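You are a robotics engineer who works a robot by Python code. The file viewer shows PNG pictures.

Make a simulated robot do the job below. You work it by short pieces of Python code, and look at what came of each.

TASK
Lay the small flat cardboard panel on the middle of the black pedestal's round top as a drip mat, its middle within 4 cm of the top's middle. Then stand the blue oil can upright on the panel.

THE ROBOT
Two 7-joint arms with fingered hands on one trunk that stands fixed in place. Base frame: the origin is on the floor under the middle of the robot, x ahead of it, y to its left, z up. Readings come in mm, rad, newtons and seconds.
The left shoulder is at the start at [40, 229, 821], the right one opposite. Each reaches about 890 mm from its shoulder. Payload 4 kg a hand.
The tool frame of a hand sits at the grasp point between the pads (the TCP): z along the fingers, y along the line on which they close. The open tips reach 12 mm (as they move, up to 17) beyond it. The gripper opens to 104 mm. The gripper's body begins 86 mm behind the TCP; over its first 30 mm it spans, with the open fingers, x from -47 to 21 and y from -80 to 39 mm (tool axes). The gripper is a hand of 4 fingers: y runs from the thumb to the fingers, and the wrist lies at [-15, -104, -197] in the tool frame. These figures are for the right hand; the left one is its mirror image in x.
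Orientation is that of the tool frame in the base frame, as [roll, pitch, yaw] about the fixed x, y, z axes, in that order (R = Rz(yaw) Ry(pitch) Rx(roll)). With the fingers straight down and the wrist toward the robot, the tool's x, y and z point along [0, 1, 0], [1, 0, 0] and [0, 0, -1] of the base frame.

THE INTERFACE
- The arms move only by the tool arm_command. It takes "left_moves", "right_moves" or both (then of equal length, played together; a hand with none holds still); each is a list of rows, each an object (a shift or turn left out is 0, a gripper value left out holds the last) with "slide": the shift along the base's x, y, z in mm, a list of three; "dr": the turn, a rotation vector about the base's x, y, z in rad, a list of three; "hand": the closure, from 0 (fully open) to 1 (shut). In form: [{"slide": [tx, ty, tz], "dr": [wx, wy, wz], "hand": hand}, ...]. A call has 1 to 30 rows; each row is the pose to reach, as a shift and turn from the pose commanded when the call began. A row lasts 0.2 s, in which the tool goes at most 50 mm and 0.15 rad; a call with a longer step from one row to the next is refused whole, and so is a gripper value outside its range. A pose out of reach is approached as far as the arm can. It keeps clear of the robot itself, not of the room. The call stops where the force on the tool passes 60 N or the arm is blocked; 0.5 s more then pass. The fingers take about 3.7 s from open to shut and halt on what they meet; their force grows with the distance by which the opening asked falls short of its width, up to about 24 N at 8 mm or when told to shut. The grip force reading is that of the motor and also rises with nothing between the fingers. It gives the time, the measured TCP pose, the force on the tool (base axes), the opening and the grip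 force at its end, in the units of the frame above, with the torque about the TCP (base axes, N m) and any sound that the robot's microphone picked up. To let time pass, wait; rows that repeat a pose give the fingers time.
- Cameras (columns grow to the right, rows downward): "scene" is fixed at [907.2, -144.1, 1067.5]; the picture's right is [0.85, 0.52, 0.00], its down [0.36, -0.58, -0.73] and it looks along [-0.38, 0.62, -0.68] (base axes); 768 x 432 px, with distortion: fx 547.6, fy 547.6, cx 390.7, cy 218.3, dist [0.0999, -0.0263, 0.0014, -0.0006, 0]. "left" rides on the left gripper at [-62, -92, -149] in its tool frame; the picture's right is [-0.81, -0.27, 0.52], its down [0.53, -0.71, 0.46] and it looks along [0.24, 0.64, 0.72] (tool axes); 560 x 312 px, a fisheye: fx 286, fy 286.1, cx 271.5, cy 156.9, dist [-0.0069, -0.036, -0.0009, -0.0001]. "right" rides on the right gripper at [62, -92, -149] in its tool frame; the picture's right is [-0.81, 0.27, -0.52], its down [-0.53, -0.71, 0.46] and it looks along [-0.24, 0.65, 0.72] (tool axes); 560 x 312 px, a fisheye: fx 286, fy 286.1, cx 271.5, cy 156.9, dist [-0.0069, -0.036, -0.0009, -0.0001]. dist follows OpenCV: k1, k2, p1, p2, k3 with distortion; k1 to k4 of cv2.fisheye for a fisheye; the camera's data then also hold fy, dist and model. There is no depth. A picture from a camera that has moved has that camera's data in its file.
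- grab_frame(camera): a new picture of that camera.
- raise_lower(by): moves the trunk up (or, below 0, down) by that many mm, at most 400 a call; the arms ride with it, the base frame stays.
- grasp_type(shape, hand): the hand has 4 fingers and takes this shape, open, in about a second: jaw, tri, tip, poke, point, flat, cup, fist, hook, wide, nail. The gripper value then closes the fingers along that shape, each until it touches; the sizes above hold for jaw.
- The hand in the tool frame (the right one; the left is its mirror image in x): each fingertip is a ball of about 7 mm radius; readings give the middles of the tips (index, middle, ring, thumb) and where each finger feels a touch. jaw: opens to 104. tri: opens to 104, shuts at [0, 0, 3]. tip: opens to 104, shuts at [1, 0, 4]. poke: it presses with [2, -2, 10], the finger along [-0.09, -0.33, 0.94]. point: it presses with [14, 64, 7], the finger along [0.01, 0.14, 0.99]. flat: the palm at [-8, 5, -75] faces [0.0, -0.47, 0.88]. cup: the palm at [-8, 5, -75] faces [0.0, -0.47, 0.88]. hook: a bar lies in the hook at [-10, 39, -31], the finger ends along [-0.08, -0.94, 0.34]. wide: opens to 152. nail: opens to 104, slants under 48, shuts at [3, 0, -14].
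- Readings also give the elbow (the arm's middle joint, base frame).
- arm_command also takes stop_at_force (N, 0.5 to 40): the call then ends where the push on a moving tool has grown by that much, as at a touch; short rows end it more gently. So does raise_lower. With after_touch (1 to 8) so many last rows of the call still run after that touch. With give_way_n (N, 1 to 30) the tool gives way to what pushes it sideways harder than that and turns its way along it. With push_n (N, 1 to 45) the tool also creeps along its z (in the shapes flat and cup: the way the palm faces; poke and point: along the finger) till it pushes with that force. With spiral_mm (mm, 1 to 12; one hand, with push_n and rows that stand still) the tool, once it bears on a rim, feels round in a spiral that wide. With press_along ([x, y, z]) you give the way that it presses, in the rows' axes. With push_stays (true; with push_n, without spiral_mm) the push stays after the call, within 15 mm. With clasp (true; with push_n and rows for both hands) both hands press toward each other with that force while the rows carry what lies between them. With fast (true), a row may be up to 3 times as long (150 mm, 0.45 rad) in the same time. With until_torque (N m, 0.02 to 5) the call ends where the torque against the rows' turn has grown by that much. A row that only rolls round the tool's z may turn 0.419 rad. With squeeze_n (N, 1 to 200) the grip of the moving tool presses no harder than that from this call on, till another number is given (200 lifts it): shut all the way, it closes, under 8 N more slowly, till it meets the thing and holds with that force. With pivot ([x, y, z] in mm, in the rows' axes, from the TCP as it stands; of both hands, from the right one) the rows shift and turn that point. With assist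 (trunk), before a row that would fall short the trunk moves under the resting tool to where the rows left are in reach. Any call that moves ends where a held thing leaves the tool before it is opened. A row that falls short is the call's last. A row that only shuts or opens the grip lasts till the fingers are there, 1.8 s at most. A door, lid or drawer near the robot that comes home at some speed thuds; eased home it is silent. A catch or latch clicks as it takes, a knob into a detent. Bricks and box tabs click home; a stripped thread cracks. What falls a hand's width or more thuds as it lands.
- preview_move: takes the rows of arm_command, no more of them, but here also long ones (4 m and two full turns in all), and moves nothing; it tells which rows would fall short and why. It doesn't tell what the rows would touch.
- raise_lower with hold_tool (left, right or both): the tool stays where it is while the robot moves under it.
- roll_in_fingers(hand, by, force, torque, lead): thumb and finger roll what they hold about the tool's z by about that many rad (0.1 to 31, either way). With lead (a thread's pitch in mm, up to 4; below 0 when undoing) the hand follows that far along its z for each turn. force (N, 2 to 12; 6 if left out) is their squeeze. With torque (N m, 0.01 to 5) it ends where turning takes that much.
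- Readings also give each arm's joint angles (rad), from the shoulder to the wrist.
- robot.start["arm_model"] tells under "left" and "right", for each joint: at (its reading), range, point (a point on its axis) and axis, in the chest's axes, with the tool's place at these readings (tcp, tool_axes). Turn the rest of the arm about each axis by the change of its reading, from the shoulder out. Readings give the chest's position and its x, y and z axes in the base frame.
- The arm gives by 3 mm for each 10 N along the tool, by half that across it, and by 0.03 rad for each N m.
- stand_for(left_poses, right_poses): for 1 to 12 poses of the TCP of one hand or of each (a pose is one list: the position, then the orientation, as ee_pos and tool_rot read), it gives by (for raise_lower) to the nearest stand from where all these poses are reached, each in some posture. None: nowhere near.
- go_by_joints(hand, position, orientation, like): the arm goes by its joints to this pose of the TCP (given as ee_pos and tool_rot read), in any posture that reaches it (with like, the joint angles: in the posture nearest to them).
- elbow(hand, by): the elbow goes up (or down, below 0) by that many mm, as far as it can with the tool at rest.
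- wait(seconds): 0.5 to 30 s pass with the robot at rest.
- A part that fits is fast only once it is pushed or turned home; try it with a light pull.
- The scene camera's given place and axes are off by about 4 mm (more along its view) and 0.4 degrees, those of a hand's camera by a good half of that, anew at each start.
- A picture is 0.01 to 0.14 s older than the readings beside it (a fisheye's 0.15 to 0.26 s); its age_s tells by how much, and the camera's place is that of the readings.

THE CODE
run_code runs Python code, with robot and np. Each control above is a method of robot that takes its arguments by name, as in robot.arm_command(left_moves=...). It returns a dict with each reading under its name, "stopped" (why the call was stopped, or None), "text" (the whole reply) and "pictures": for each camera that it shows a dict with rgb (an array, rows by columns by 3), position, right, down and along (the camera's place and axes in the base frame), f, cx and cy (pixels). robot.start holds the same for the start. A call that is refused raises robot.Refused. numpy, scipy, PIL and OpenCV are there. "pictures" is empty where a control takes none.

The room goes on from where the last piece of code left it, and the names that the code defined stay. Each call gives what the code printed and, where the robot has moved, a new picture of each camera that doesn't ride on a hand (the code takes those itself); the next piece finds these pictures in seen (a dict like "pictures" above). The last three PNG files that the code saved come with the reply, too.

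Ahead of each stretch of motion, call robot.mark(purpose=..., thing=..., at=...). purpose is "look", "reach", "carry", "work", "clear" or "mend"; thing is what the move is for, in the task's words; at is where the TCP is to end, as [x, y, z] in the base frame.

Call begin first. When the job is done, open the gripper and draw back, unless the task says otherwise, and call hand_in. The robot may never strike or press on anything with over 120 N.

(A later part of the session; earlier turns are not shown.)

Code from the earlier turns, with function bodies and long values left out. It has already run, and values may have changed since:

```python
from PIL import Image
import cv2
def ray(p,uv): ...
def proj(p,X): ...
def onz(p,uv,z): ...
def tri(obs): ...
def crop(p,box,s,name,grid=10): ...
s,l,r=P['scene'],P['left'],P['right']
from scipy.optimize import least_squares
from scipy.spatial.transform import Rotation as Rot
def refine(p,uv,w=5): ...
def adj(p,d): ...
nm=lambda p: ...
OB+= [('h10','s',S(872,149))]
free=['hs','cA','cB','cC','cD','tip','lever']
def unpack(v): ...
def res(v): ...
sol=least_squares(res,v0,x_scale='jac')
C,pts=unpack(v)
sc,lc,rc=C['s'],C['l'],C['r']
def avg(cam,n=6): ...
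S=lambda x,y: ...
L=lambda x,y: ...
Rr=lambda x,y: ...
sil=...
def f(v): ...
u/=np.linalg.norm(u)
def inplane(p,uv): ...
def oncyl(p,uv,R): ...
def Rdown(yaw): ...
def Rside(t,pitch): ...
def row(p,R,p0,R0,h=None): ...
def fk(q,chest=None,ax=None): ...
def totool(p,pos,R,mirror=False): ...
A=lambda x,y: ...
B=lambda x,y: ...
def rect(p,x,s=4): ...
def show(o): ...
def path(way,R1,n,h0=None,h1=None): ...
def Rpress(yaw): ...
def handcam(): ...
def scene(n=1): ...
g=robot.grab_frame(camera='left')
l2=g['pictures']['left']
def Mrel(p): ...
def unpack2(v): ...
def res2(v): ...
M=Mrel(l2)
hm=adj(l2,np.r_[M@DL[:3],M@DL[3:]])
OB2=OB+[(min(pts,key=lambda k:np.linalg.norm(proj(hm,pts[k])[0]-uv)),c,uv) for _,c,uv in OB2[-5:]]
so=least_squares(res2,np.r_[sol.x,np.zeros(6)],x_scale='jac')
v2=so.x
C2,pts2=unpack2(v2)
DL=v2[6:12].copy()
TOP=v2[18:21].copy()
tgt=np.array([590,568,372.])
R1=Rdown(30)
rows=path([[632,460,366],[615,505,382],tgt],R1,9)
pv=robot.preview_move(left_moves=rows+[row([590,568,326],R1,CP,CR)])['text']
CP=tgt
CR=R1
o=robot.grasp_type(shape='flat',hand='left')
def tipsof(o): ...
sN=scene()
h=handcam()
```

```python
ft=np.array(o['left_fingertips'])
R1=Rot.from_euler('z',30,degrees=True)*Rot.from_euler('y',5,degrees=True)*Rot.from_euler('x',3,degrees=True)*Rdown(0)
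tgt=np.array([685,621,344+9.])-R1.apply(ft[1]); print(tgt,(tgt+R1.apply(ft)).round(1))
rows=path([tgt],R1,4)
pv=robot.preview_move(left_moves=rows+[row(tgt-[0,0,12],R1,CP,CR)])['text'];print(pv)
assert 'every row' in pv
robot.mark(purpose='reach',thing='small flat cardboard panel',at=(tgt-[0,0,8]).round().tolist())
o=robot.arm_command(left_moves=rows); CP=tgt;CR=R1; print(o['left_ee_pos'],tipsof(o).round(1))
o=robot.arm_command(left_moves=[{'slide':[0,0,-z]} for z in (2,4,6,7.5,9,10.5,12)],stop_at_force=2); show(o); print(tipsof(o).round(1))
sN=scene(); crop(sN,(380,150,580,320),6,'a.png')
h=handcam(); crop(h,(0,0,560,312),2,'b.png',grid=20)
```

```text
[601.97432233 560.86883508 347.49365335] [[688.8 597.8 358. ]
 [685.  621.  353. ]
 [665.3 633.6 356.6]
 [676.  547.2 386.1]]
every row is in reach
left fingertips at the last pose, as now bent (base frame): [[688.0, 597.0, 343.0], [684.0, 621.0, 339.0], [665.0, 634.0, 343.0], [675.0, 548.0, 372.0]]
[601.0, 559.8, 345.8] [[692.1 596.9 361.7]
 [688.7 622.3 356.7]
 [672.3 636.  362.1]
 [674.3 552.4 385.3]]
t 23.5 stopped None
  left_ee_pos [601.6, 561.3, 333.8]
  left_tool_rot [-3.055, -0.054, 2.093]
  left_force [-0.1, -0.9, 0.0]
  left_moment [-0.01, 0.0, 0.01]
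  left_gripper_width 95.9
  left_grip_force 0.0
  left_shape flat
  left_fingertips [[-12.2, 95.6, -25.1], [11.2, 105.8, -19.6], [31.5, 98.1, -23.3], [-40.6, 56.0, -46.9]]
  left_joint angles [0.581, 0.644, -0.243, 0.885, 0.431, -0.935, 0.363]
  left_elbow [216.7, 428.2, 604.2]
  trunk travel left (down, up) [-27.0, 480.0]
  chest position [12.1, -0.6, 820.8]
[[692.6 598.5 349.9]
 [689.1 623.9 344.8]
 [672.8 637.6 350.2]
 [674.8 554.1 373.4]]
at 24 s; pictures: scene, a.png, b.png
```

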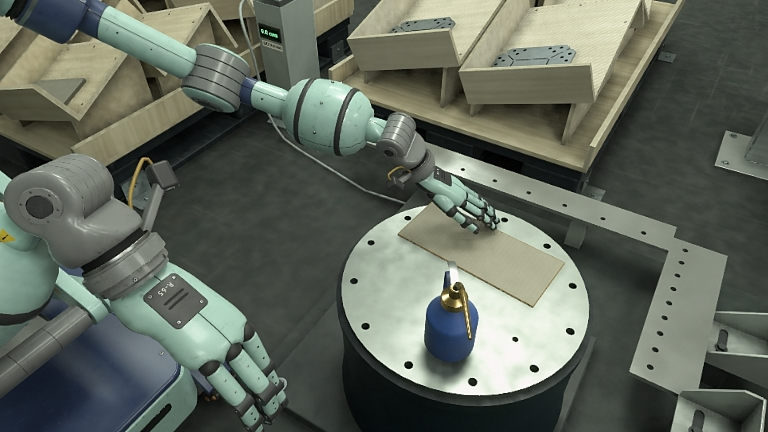

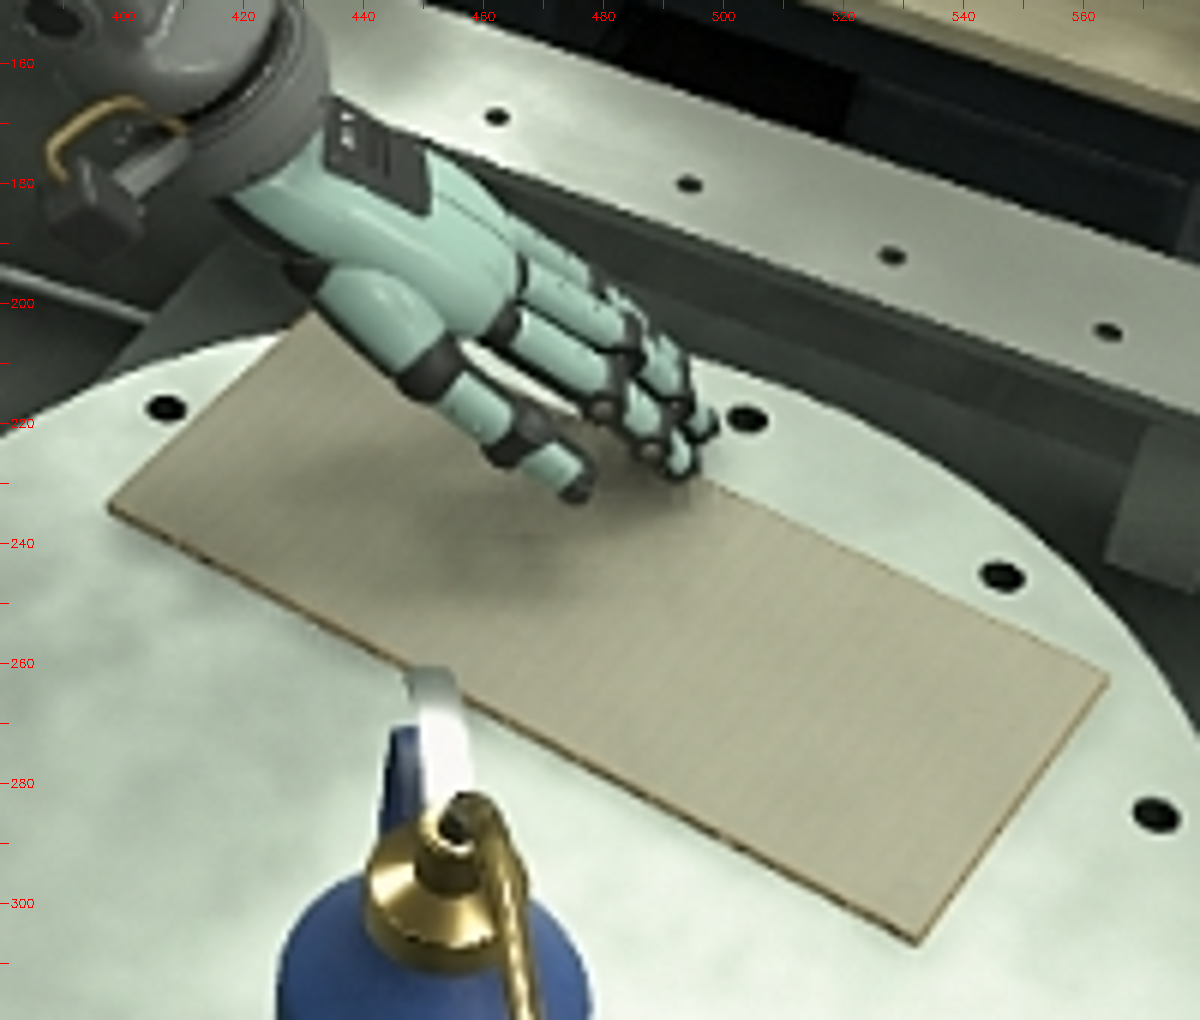

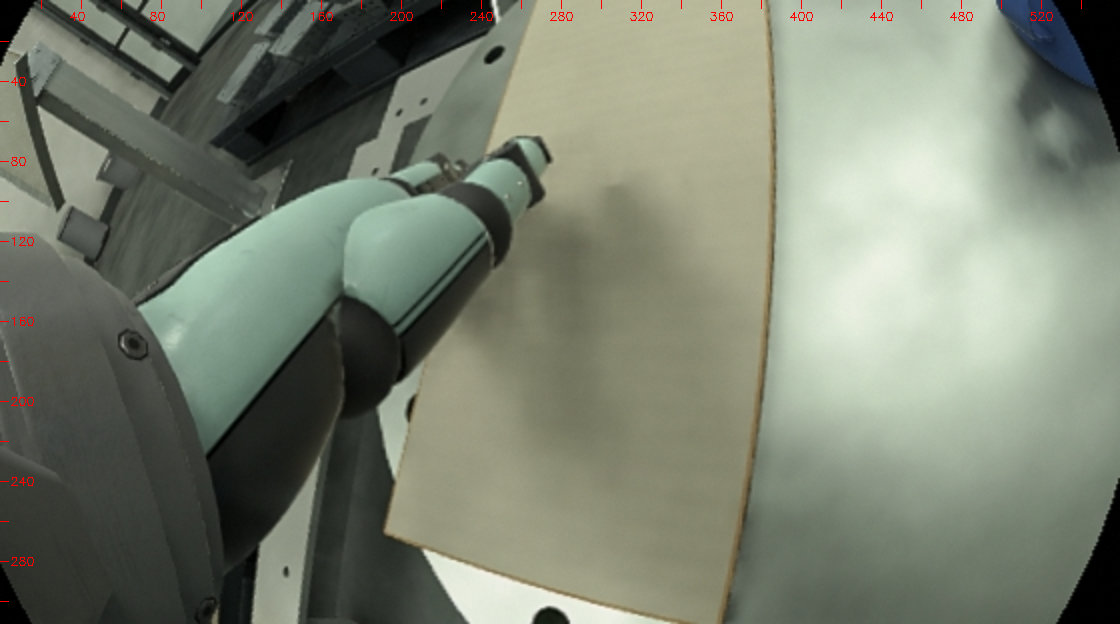

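```python
robot.mark(purpose='carry',thing='small flat cardboard panel',at=[606,463,332])
n=10
rows=[{'slide':[float(1*a),float(-50*a),0]} for a in (1-np.cos(np.pi*np.arange(1,n+1)/n))/2]
o=robot.arm_command(left_moves=rows,push_n=2,press_along=[0,0,-1]); show(o); print(tipsof(o).round(1))
sN=scene(); crop(sN,(330,170,600,410),5,'a.png')
h=handcam(); crop(h,(0,0,560,312),2,'b.png',grid=20)
```

```text
t 26.0 stopped None
  left_ee_pos [602.4, 511.7, 330.5]
  left_tool_rot [-3.063, -0.055, 2.095]
  left_force [0.2, 0.4, 2.5]
  left_moment [0.14, -0.22, 0.09]
  left_gripper_width 95.9
  left_grip_force 0.1
  left_shape flat
  left_fingertips [[-12.1, 95.9, -25.6], [11.2, 105.8, -19.6], [31.5, 98.1, -23.3], [-40.6, 56.0, -46.9]]
  left_touch [[-12.1, 96.8, -19.8], [9.7, 106.1, -15.4], None, None]
  left_joint angles [0.511, 0.606, -0.253, 1.047, 0.339, -1.012, 0.503]
  left_elbow [206.8, 419.3, 584.1]
  trunk travel left (down, up) [-27.0, 480.0]
  chest position [11.9, -0.7, 820.8]
[[693.4 549.2 347.8]
 [689.8 574.4 342.3]
 [673.3 588.1 347.7]
 [675.4 504.4 370.6]]
at 26 s; pictures: scene, a.png, b.png
```

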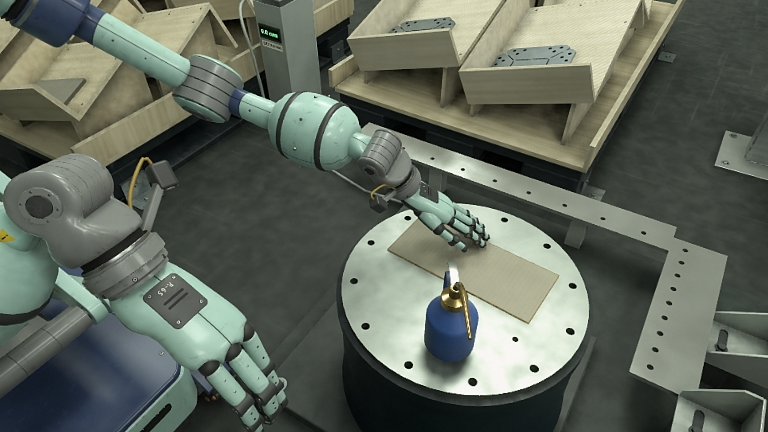

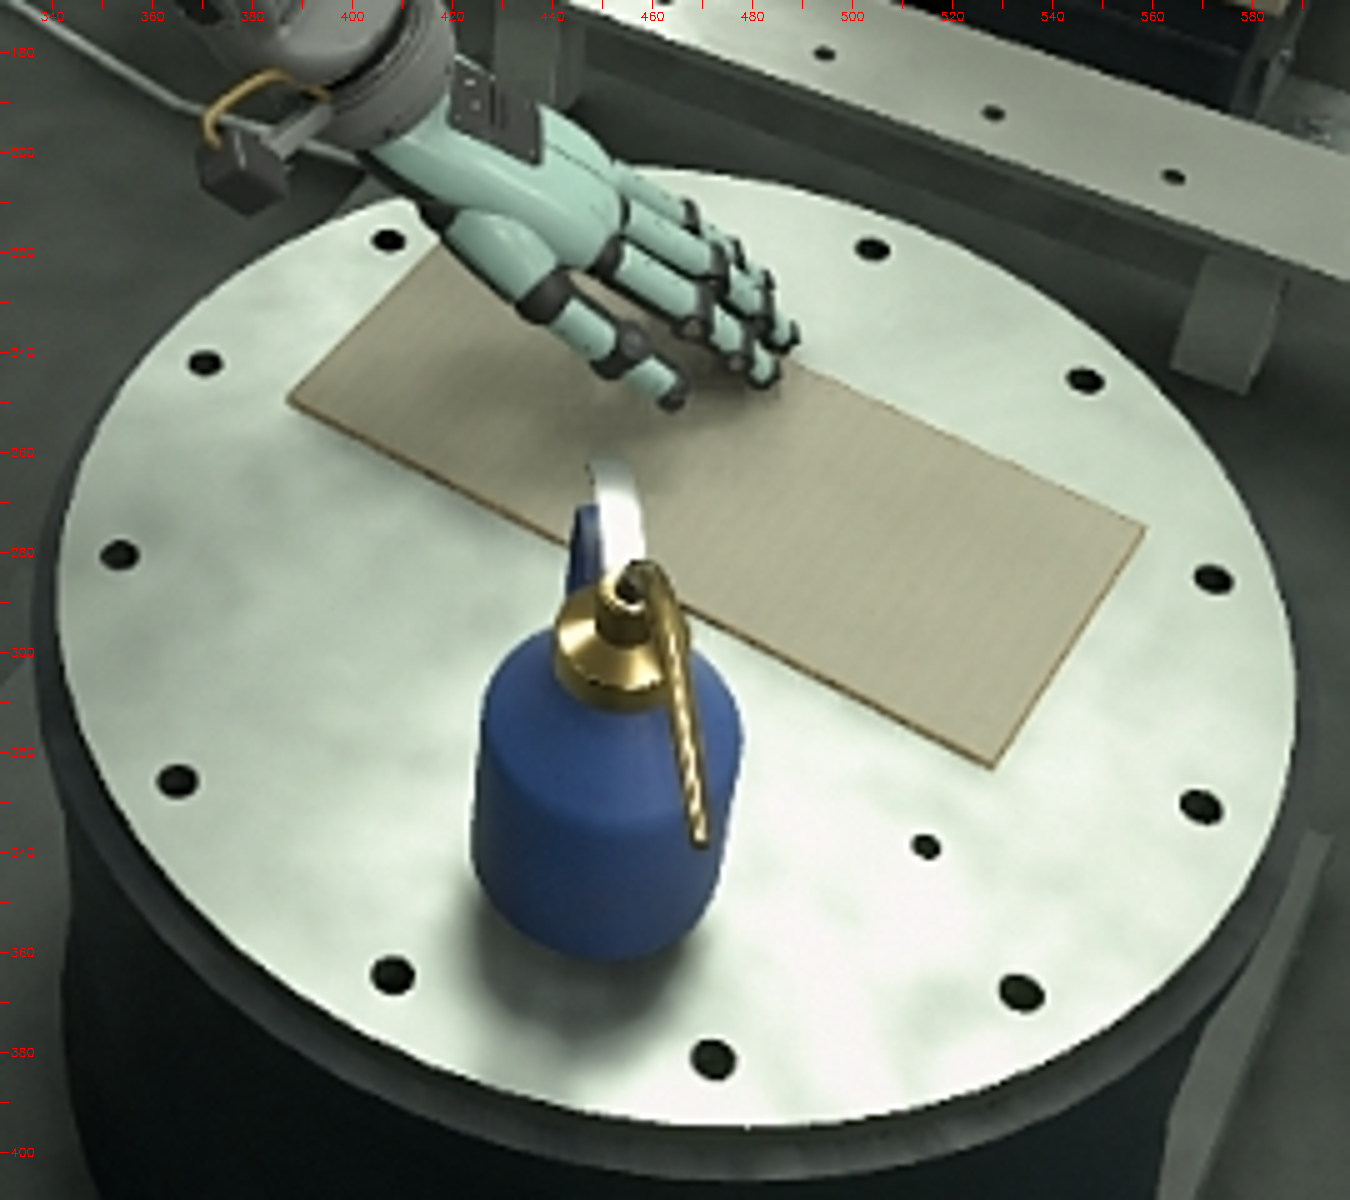

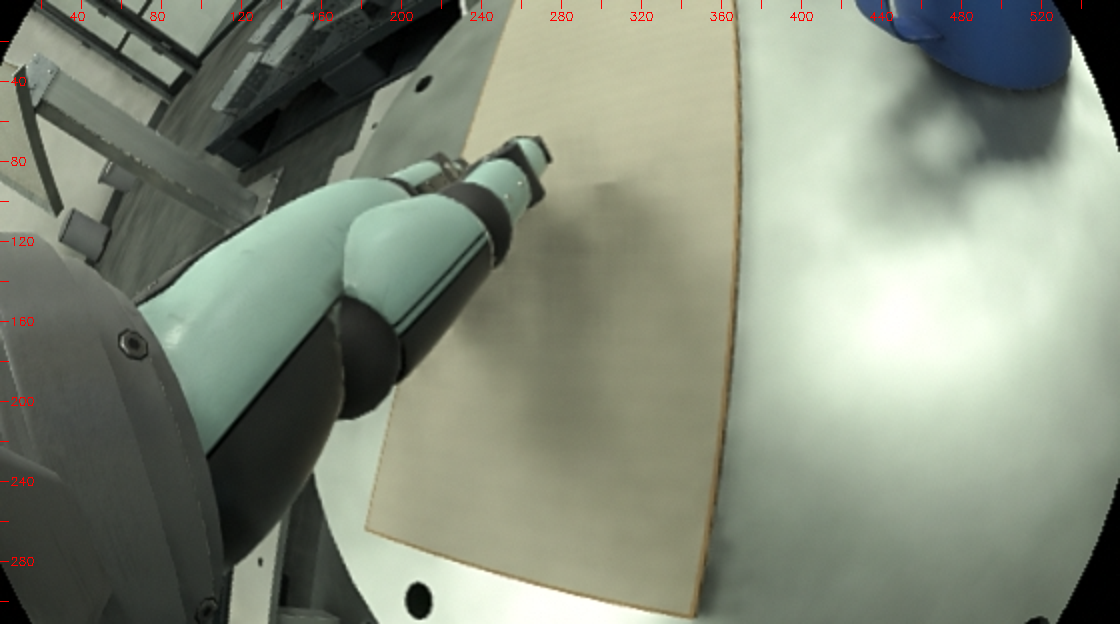

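```python
S=lambda x,y:(330+x/5-.5,170+y/5-.5)
a,c,d=[onz(sN,S(*q),340.6) for q in[(286,398),(1146,527),(994,764)]]
mid=(a+c)/2; print(a,c,d,mid,np.degrees(np.arctan2(*(d-a)[1::-1])))
sh=TOP[:2]-mid[:2]; print(sh)
assert -60<sh[1]<-40
sh=np.array([min(sh[0],7),sh[1]+1])
robot.mark(purpose='carry',thing='small flat cardboard panel',at=[round(602+sh[0]),round(512+sh[1]),331])
rows=[{'slide':[float(sh[0]*a),float(sh[1]*a),0]} for a in (1-np.cos(np.pi*np.arange(1,n+1)/n))/2]
o=robot.arm_command(left_moves=rows,push_n=2,press_along=[0,0,-1]); show(o); print(tipsof(o).round(1))
CP=np.array([CP[0]+1+sh[0],CP[1]-50+sh[1],o['left_ee_pos'][2]+1.5]);print(CP)
sN=scene(); crop(sN,(330,170,600,410),5,'a.png')
h=handcam(); crop(h,(0,0,560,312),2,'b.png',grid=20)
```

```text
[547.4029155  453.77319166 340.6       ] [835.6959097  557.69822835 340.6       ] [826.56402142 434.01221928 340.6       ] [691.5494126  505.73571001 340.6       ] -4.049041393653007
[  7.67872503 -49.83584757]
t 28.5 stopped None
  left_ee_pos [610.1, 463.1, 330.7]
  left_tool_rot [-3.065, -0.056, 2.095]
  left_force [-0.9, 1.2, 1.7]
  left_moment [0.15, -0.24, 0.09]
  left_gripper_width 95.9
  left_grip_force 0.1
  left_shape flat
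  left_fingertips [[-12.1, 95.9, -25.6], [11.1, 105.8, -20.0], [31.5, 98.1, -23.3], [-40.6, 56.0, -46.9]]
  left_touch [None, [10.2, 106.1, -14.4], None, None]
  left_joint angles [0.499, 0.548, -0.278, 1.133, 0.255, -1.082, 0.593]
  left_elbow [207.5, 399.7, 571.5]
  trunk travel left (down, up) [-27.0, 480.0]
  chest position [11.8, -0.7, 820.9]
[[701.1 500.6 348.2]
 [697.5 525.7 343.1]
 [681.  539.4 348.2]
 [683.  455.7 370.8]]
[609.97432233 462.03298751 332.2       ]
at 28 s; pictures: scene, a.png, b.png
```

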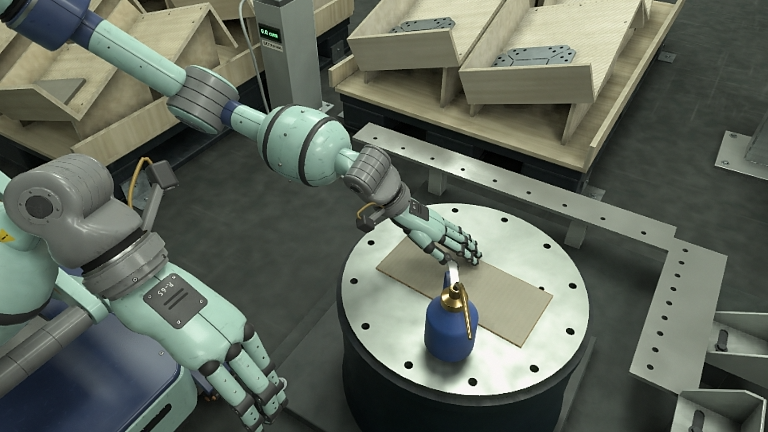

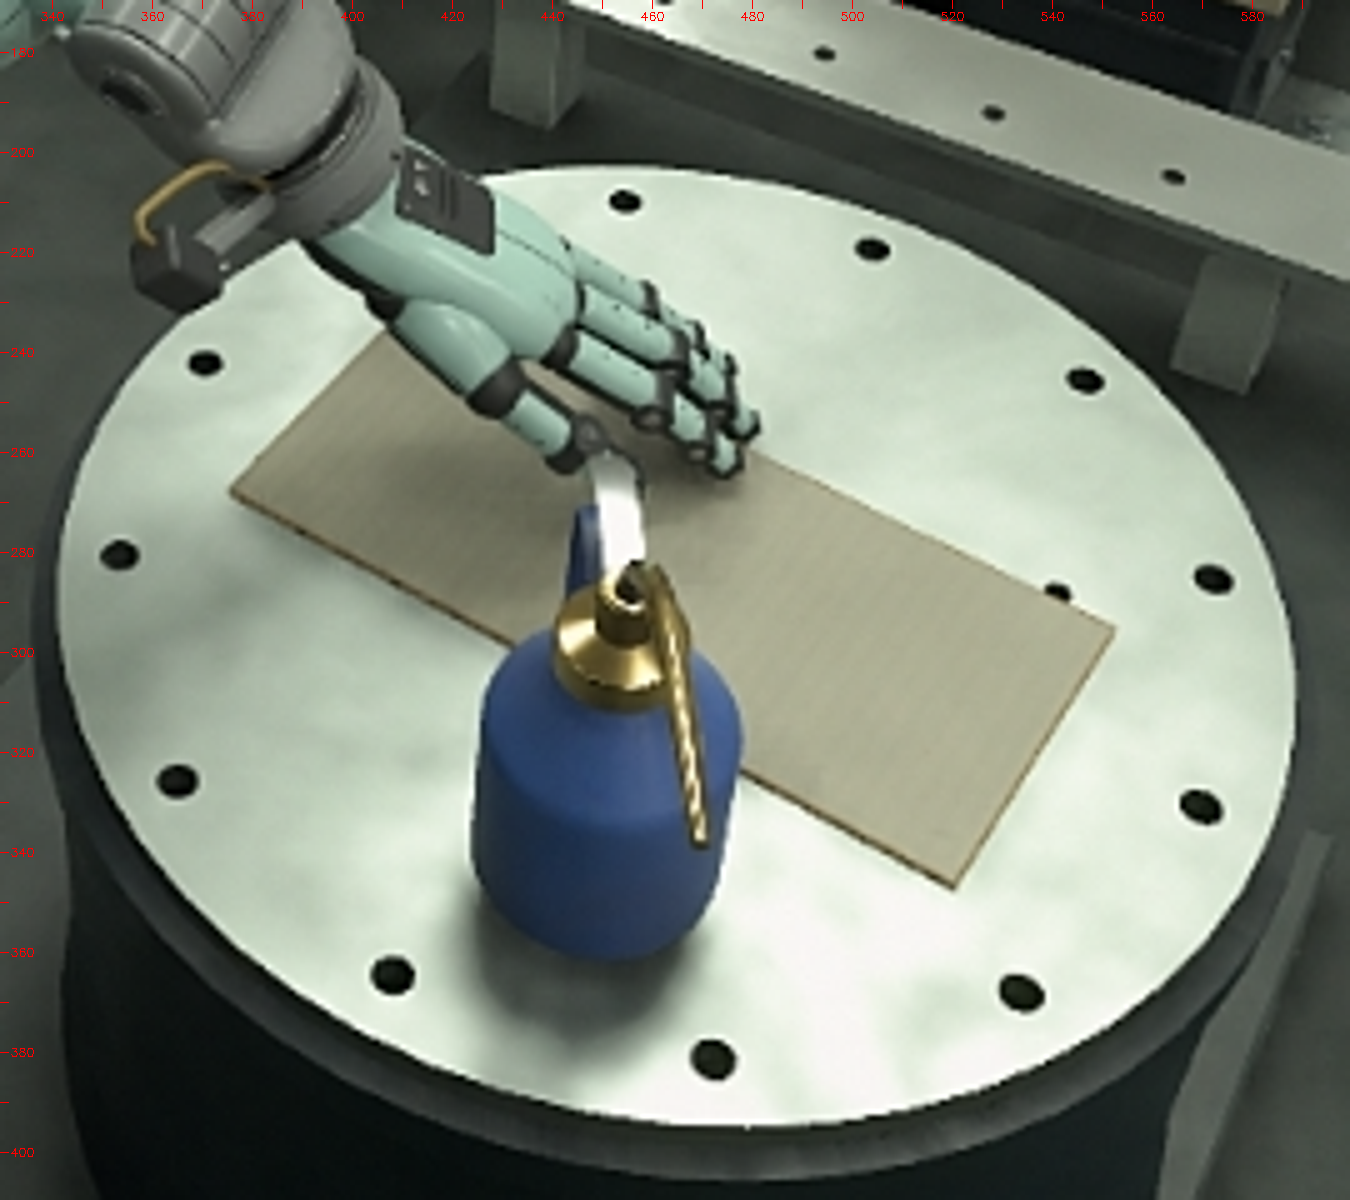

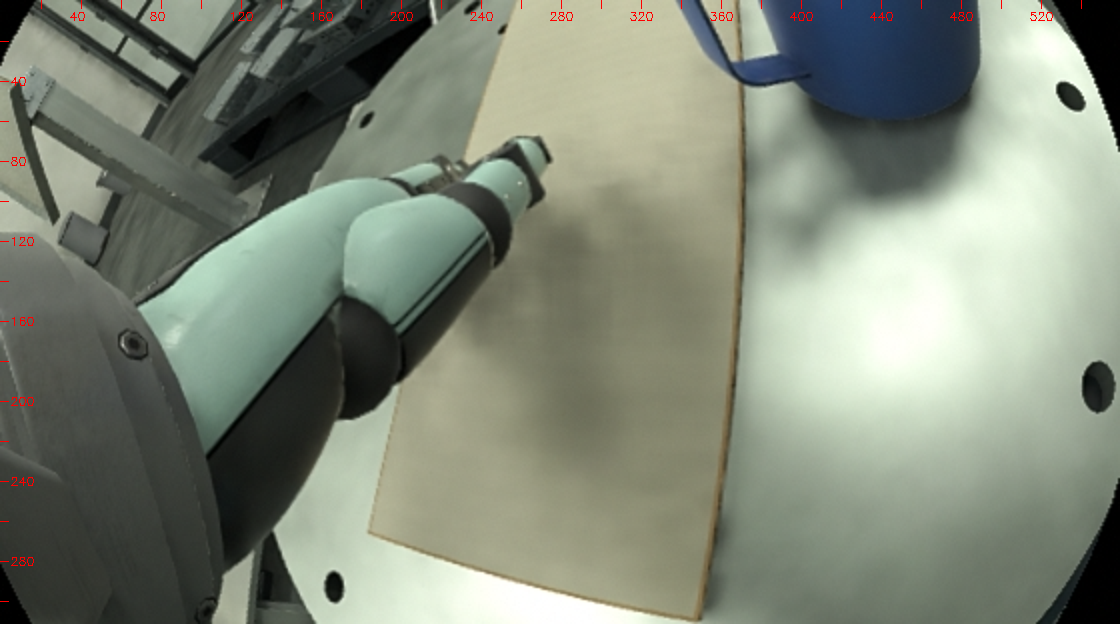

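```python
a,c,d=[onz(sN,S(*q),340.6) for q in[(229,488),(1116,627),(955,884)]]
mid=(a+c)/2; print('panel',mid,np.degrees(np.arctan2(*(d-a)[1::-1])),TOP)
mp={id(sc):C2['s'],id(lc):C2['l'],id(rc):C2['r']}
sil=[(mp[id(p)],uv) for p,uv in sil]+[(h,(980/2-.25,30/2-.25)),(h,(771/2-.25,30/2-.25))]
so=least_squares(f,[728,340,37]); print(so.x,so.fun.round(2)); CAN=so.x[:2].copy(); RAD=so.x[2]
S9=lambda x,y:(410+x/9-.5,250+y/9-.5)
print('cap',oncyl(C2['r'],Rr(370,580),19.4),oncyl(C2['r'],Rr(375,525),19.4),oncyl(C2['s'],S9(395,563),19.4),oncyl(C2['s'],S9(398,515),19.4))
for p,uv in[(C2['s'],S9(277,440)),(C2['s'],S9(523,440)),(C2['r'],Rr(285,500)),(C2['r'],Rr(506,430))]:
    a,d=ray(p,uv); nn=np.array([-d[1],d[0]]);nn/=np.linalg.norm(nn); print(nn@(CAN-a[:2]))
tgt=np.r_[CAN-122*u,468];R1=Rdown(32)
rows=path([CP+[2,1,25],[635,456,420],tgt],R1,9)
G=np.r_[CAN+2*u,443]
pv=robot.preview_move(left_moves=rows+[row(G,R1,CP,CR),row([699,456,460],R1,CP,CR)])['text'];print(pv)
assert 'every row' in pv
robot.mark(purpose='reach',thing='blue oil can',at=G.round().tolist())
o=robot.arm_command(left_moves=rows); CP=tgt;CR=R1
o=robot.grasp_type(shape='jaw',hand='left'); show(o); print(tgt)
sN=scene(); crop(sN,(330,110,600,410),4,'a.png')
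h=handcam(); im=crop(h,(0,0,560,312),2,'b.png',grid=20)
```

```text
panel [697.23006028 457.29172128 340.6       ] -4.266988722070807 [699.22813763 455.89986244 337.07587706]
[732.02251355 336.5612635   38.8434912 ] [-0.07 -0.01  0.56  0.97 -0.59 -1.7   0.5   0.85 -0.13 -0.37  1.95 -1.96]
cap [716.7 324.7 436. ] [717.4 323.8 447.7] [740.6 319.1 436.3] [740.1 318.9 448.4]
-19.23871979880549
19.457162033527222
-20.02613621301863
19.577488645183255
every row is in reach
left fingertips at the last pose, as now bent (base frame): [[786.0, 497.0, 483.0], [782.0, 521.0, 477.0], [764.0, 535.0, 482.0], [768.0, 451.0, 505.0]]
t 31.4 stopped None
  left_ee_pos [668.3, 438.8, 466.6]
  left_tool_rot [-3.141, -0.003, 2.127]
  left_force [-0.4, 1.2, -0.4]
  left_moment [0.01, -0.02, -0.01]
  left_gripper_width 98.9
  left_grip_force 0.0
  left_shape jaw
  left_fingertips [[-5.9, 56.8, 2.9], [11.1, 63.2, 3.3], [27.9, 61.6, -0.9], [-10.4, -52.7, 3.0]]
  left_joint angles [0.682, 0.538, -0.264, 1.265, 0.236, -1.311, 0.614]
  left_elbow [252.8, 395.3, 605.8]
  trunk travel left (down, up) [-27.0, 480.0]
  chest position [12.1, -0.6, 820.8]
[667.46002161 440.0778546  468.        ]
at 31 s; pictures: scene, a.png, b.png
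```

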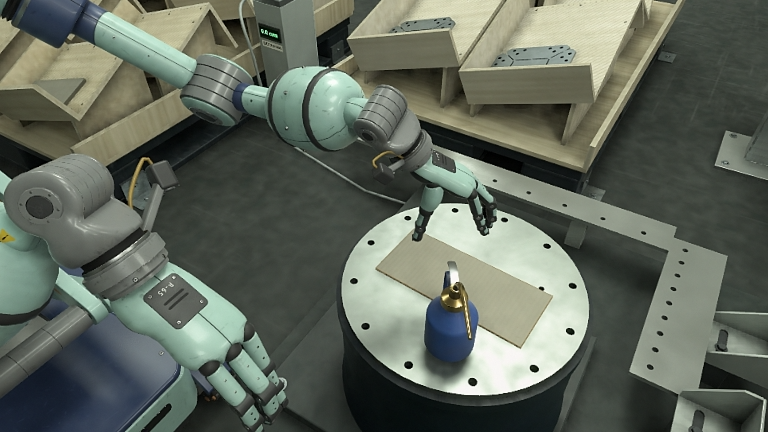

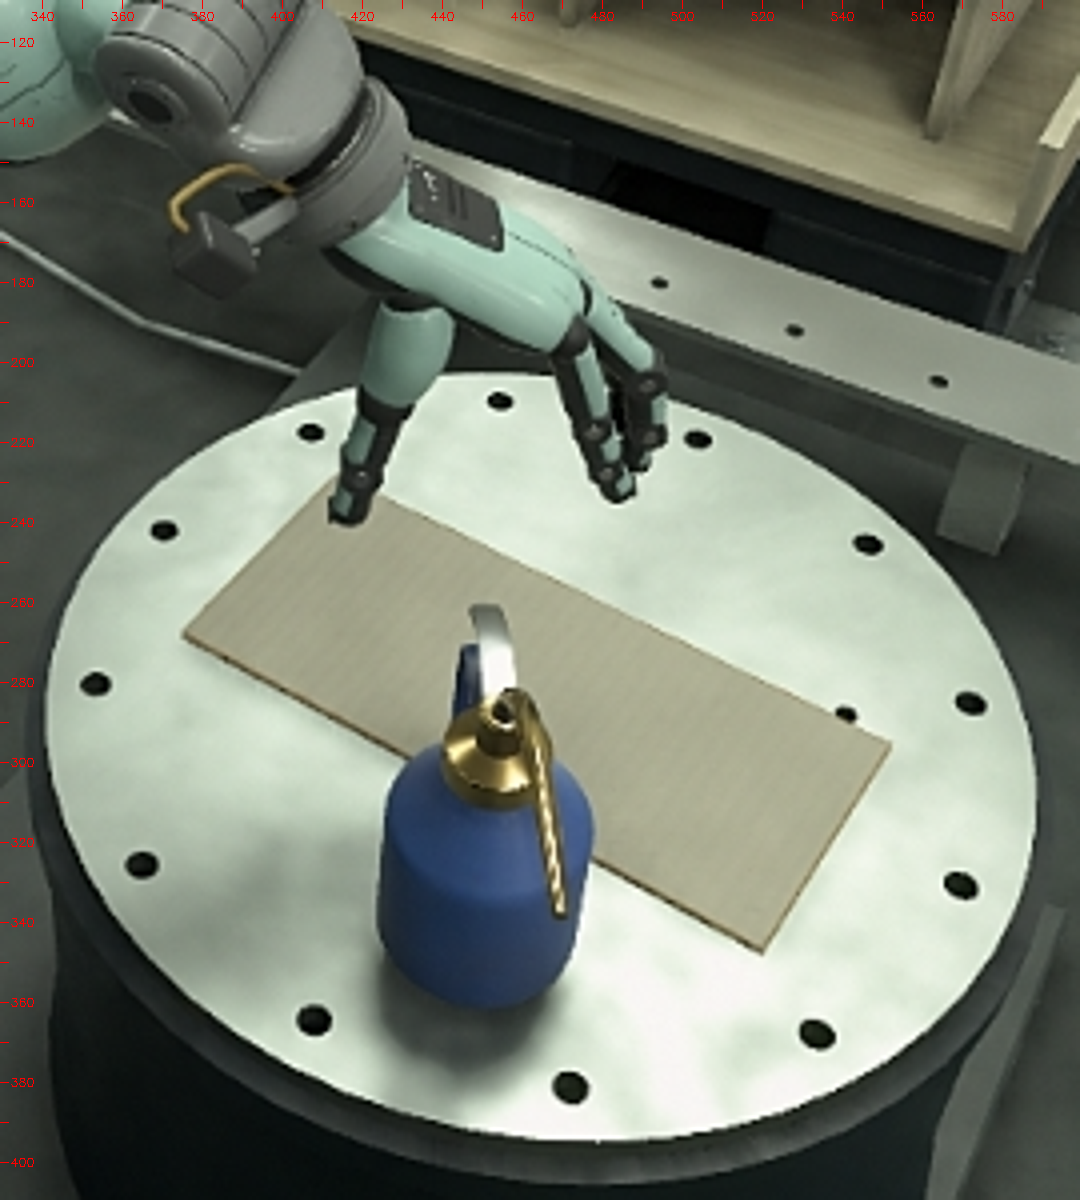

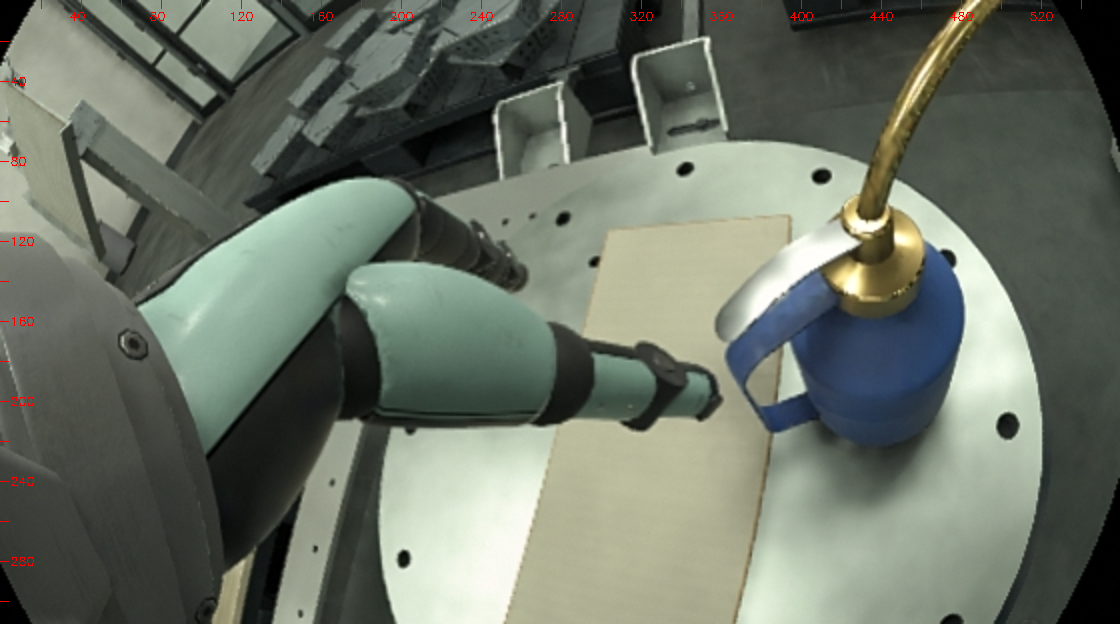

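```python
h=handcam()
def circ(c,r_,z): t=np.linspace(0,2*np.pi,80); return np.c_[c[0]+r_*np.cos(t),c[1]+r_*np.sin(t),np.full(80,z)]
def over(p,box,s,name,curves):
    im=crop(p,box,s,name)
    for cv in curves:
        uv=(proj(p,cv)-box[:2]+.5)*s; cv2.polylines(im,[uv.round().astype(np.int32)],False,(255,0,0),1)
    Image.fromarray(im).save(name)
cs=[circ(CAN,19.5,436),circ(CAN,19.5,448),circ(CAN,39,409),circ(CAN,39,339),circ(CAN,8,466)]+[circ(pts2[f'h{i}'],7,337) for i in range(12)]
over(h,(340,50,530,240),6,'a.png',cs); over(sN,(410,250,500,370),8,'b.png',cs)
```

```text
at 31 s; pictures: a.png, b.png
```

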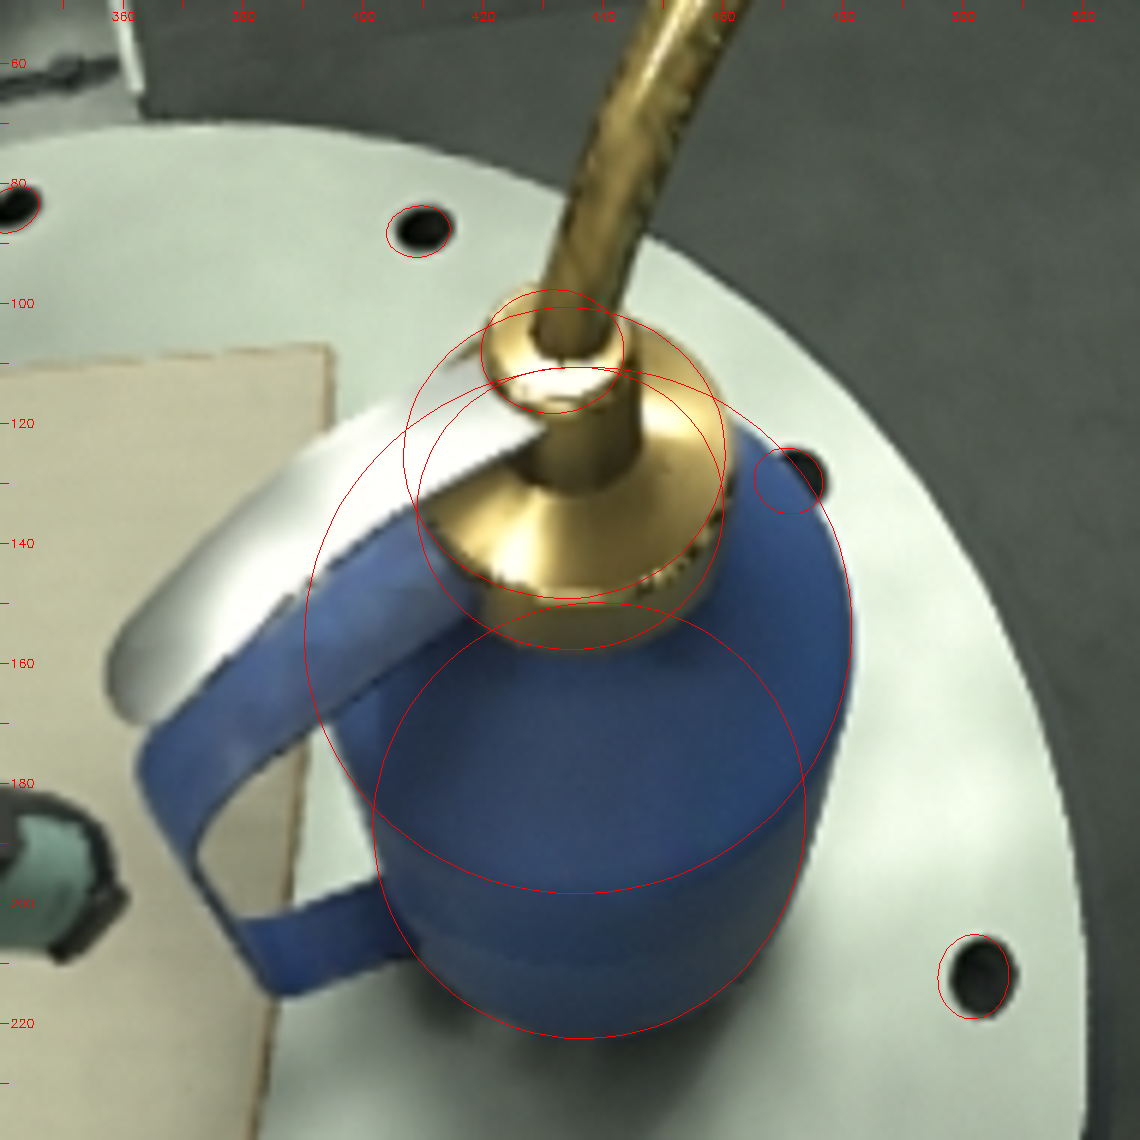

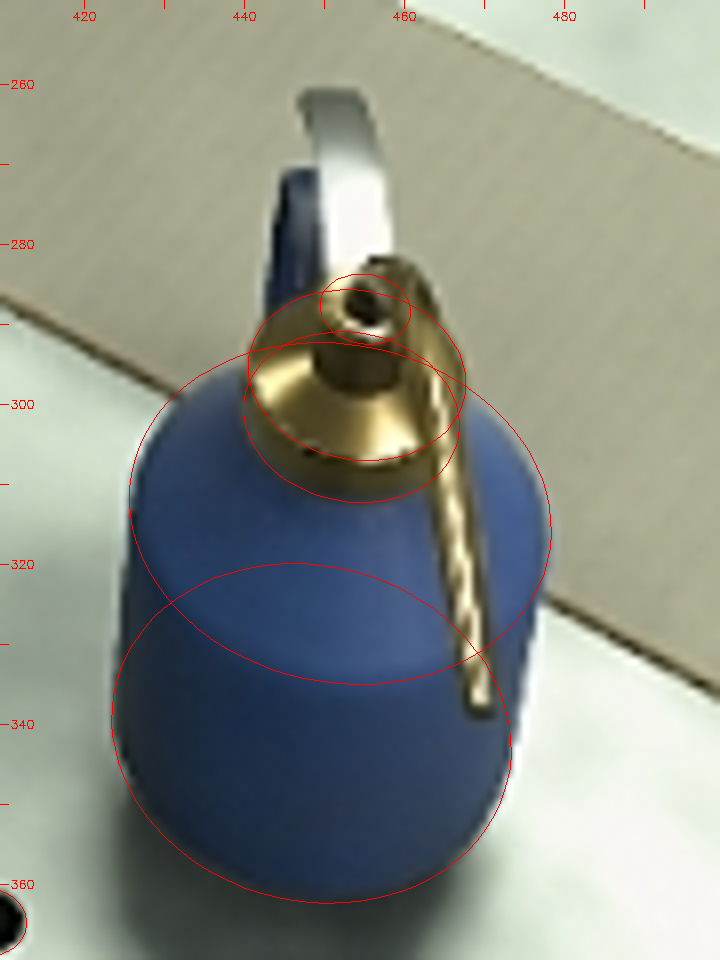

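```python
G=np.r_[CAN+2*u,448.5]
robot.mark(purpose='reach',thing='blue oil can',at=G.round().tolist())
rows=path([np.r_[CAN-50*u,462],G],CR,10,0,0.4)
o=robot.arm_command(left_moves=rows); CP=G.copy(); show(o); print(tipsof(o).round(1))
def intool(o,X): return Rot.from_euler('xyz',o['left_tool_rot']).inv().apply(np.array(X)-o['left_ee_pos']).round(1)
print(intool(o,np.r_[CAN,442]))
sN=scene(); crop(sN,(350,170,530,380),5,'a.png')
h=handcam(); im=crop(h,(0,0,560,312),2,'b.png',grid=20)
```

```text
t 33.9 stopped None
  left_ee_pos [731.9, 336.5, 446.8]
  left_tool_rot [-3.141, -0.005, 2.127]
  left_force [0.9, 0.3, -0.3]
  left_moment [-0.02, 0.03, -0.01]
  left_gripper_width 61.1
  left_grip_force 0.0
  left_shape jaw
  left_fingertips [[-6.1, 36.8, 4.0], [11.2, 38.7, 4.2], [26.8, 39.1, -0.1], [0.0, -36.5, 2.5]]
  left_joint angles [0.866, 0.295, -0.382, 0.958, 0.063, -1.225, 0.724]
  left_elbow [312.9, 319.8, 627.1]
  trunk travel left (down, up) [-27.0, 480.0]
  chest position [12.2, -0.6, 820.8]
[[766.4 350.8 442.7]
 [758.8 366.5 442.6]
 [751.  379.9 447. ]
 [700.9 317.2 444.3]]
[-0.   0.1  4.8]
at 34 s; pictures: scene, a.png, b.png
```

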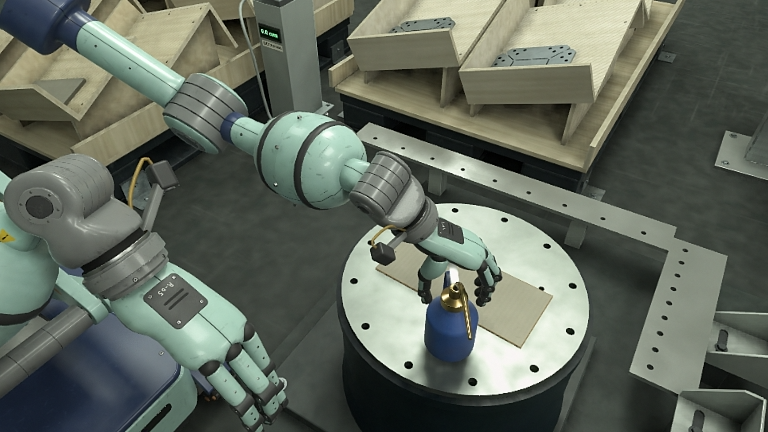

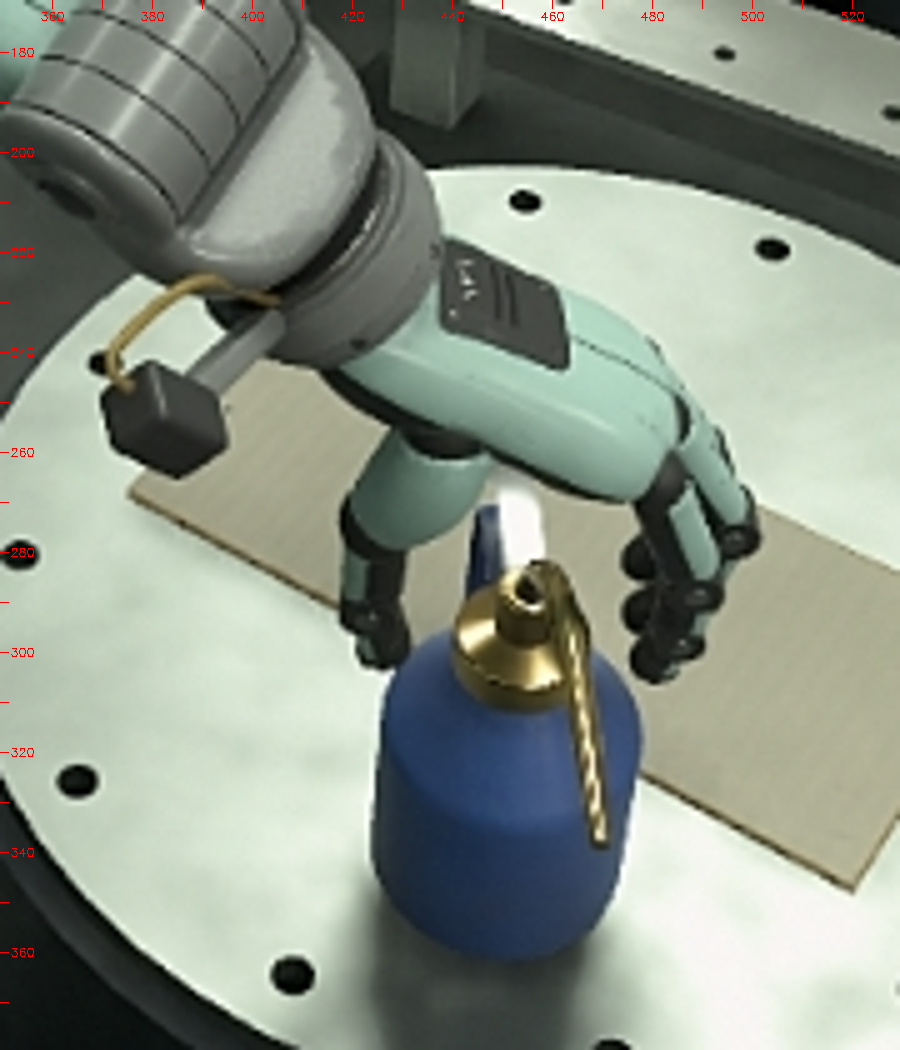

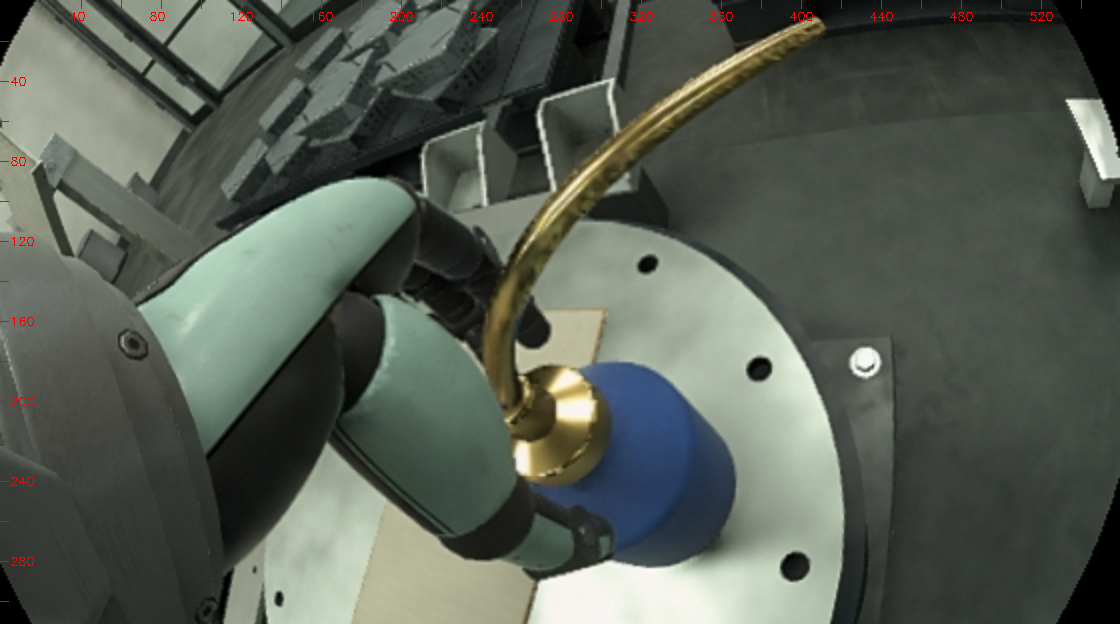

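```python
d=np.r_[1.5*u,-2.5]
robot.mark(purpose='reach',thing='blue oil can',at=(CP+d).round().tolist())
o=robot.arm_command(left_moves=[{'slide':d.tolist(),'hand':0.46},{'slide':d.tolist(),'hand':0.74}]); CP=CP+d; show(o); print(tipsof(o).round(1)); print(intool(o,np.r_[CAN,442]))
sN=scene(); crop(sN,(350,170,530,380),5,'a.png')
h=handcam(); im=crop(h,(0,0,560,312),2,'b.png',grid=20)
```

```text
t 35.6 stopped None
  left_ee_pos [732.9, 332.9, 442.7]
  left_tool_rot [3.14, -0.003, 2.127]
  left_force [0.5, -0.1, 0.4]
  left_moment [0.01, 0.0, -0.01]
  left_gripper_width 32.3
  left_grip_force 12.8
  left_shape jaw
  left_fingertips [[-6.0, 24.1, 4.6], [11.1, 23.9, 4.2], [27.9, 18.1, -0.2], [0.1, -23.9, 3.3]]
  left_touch [[-3.9, 19.6, 4.3], [8.3, 19.3, 4.3], None, [0.8, -19.2, 3.2]]
  left_joint angles [0.867, 0.29, -0.384, 0.949, 0.059, -1.216, 0.728]
  left_elbow [312.0, 316.5, 627.3]
  trunk travel left (down, up) [-27.0, 480.0]
  chest position [12.3, -0.6, 820.8]
[[756.5 340.5 438.1]
 [747.3 355.  438.6]
 [733.5 366.1 443. ]
 [712.5 320.4 439.4]]
[3.6 1.2 0.7]
at 36 s; pictures: scene, a.png, b.png
```

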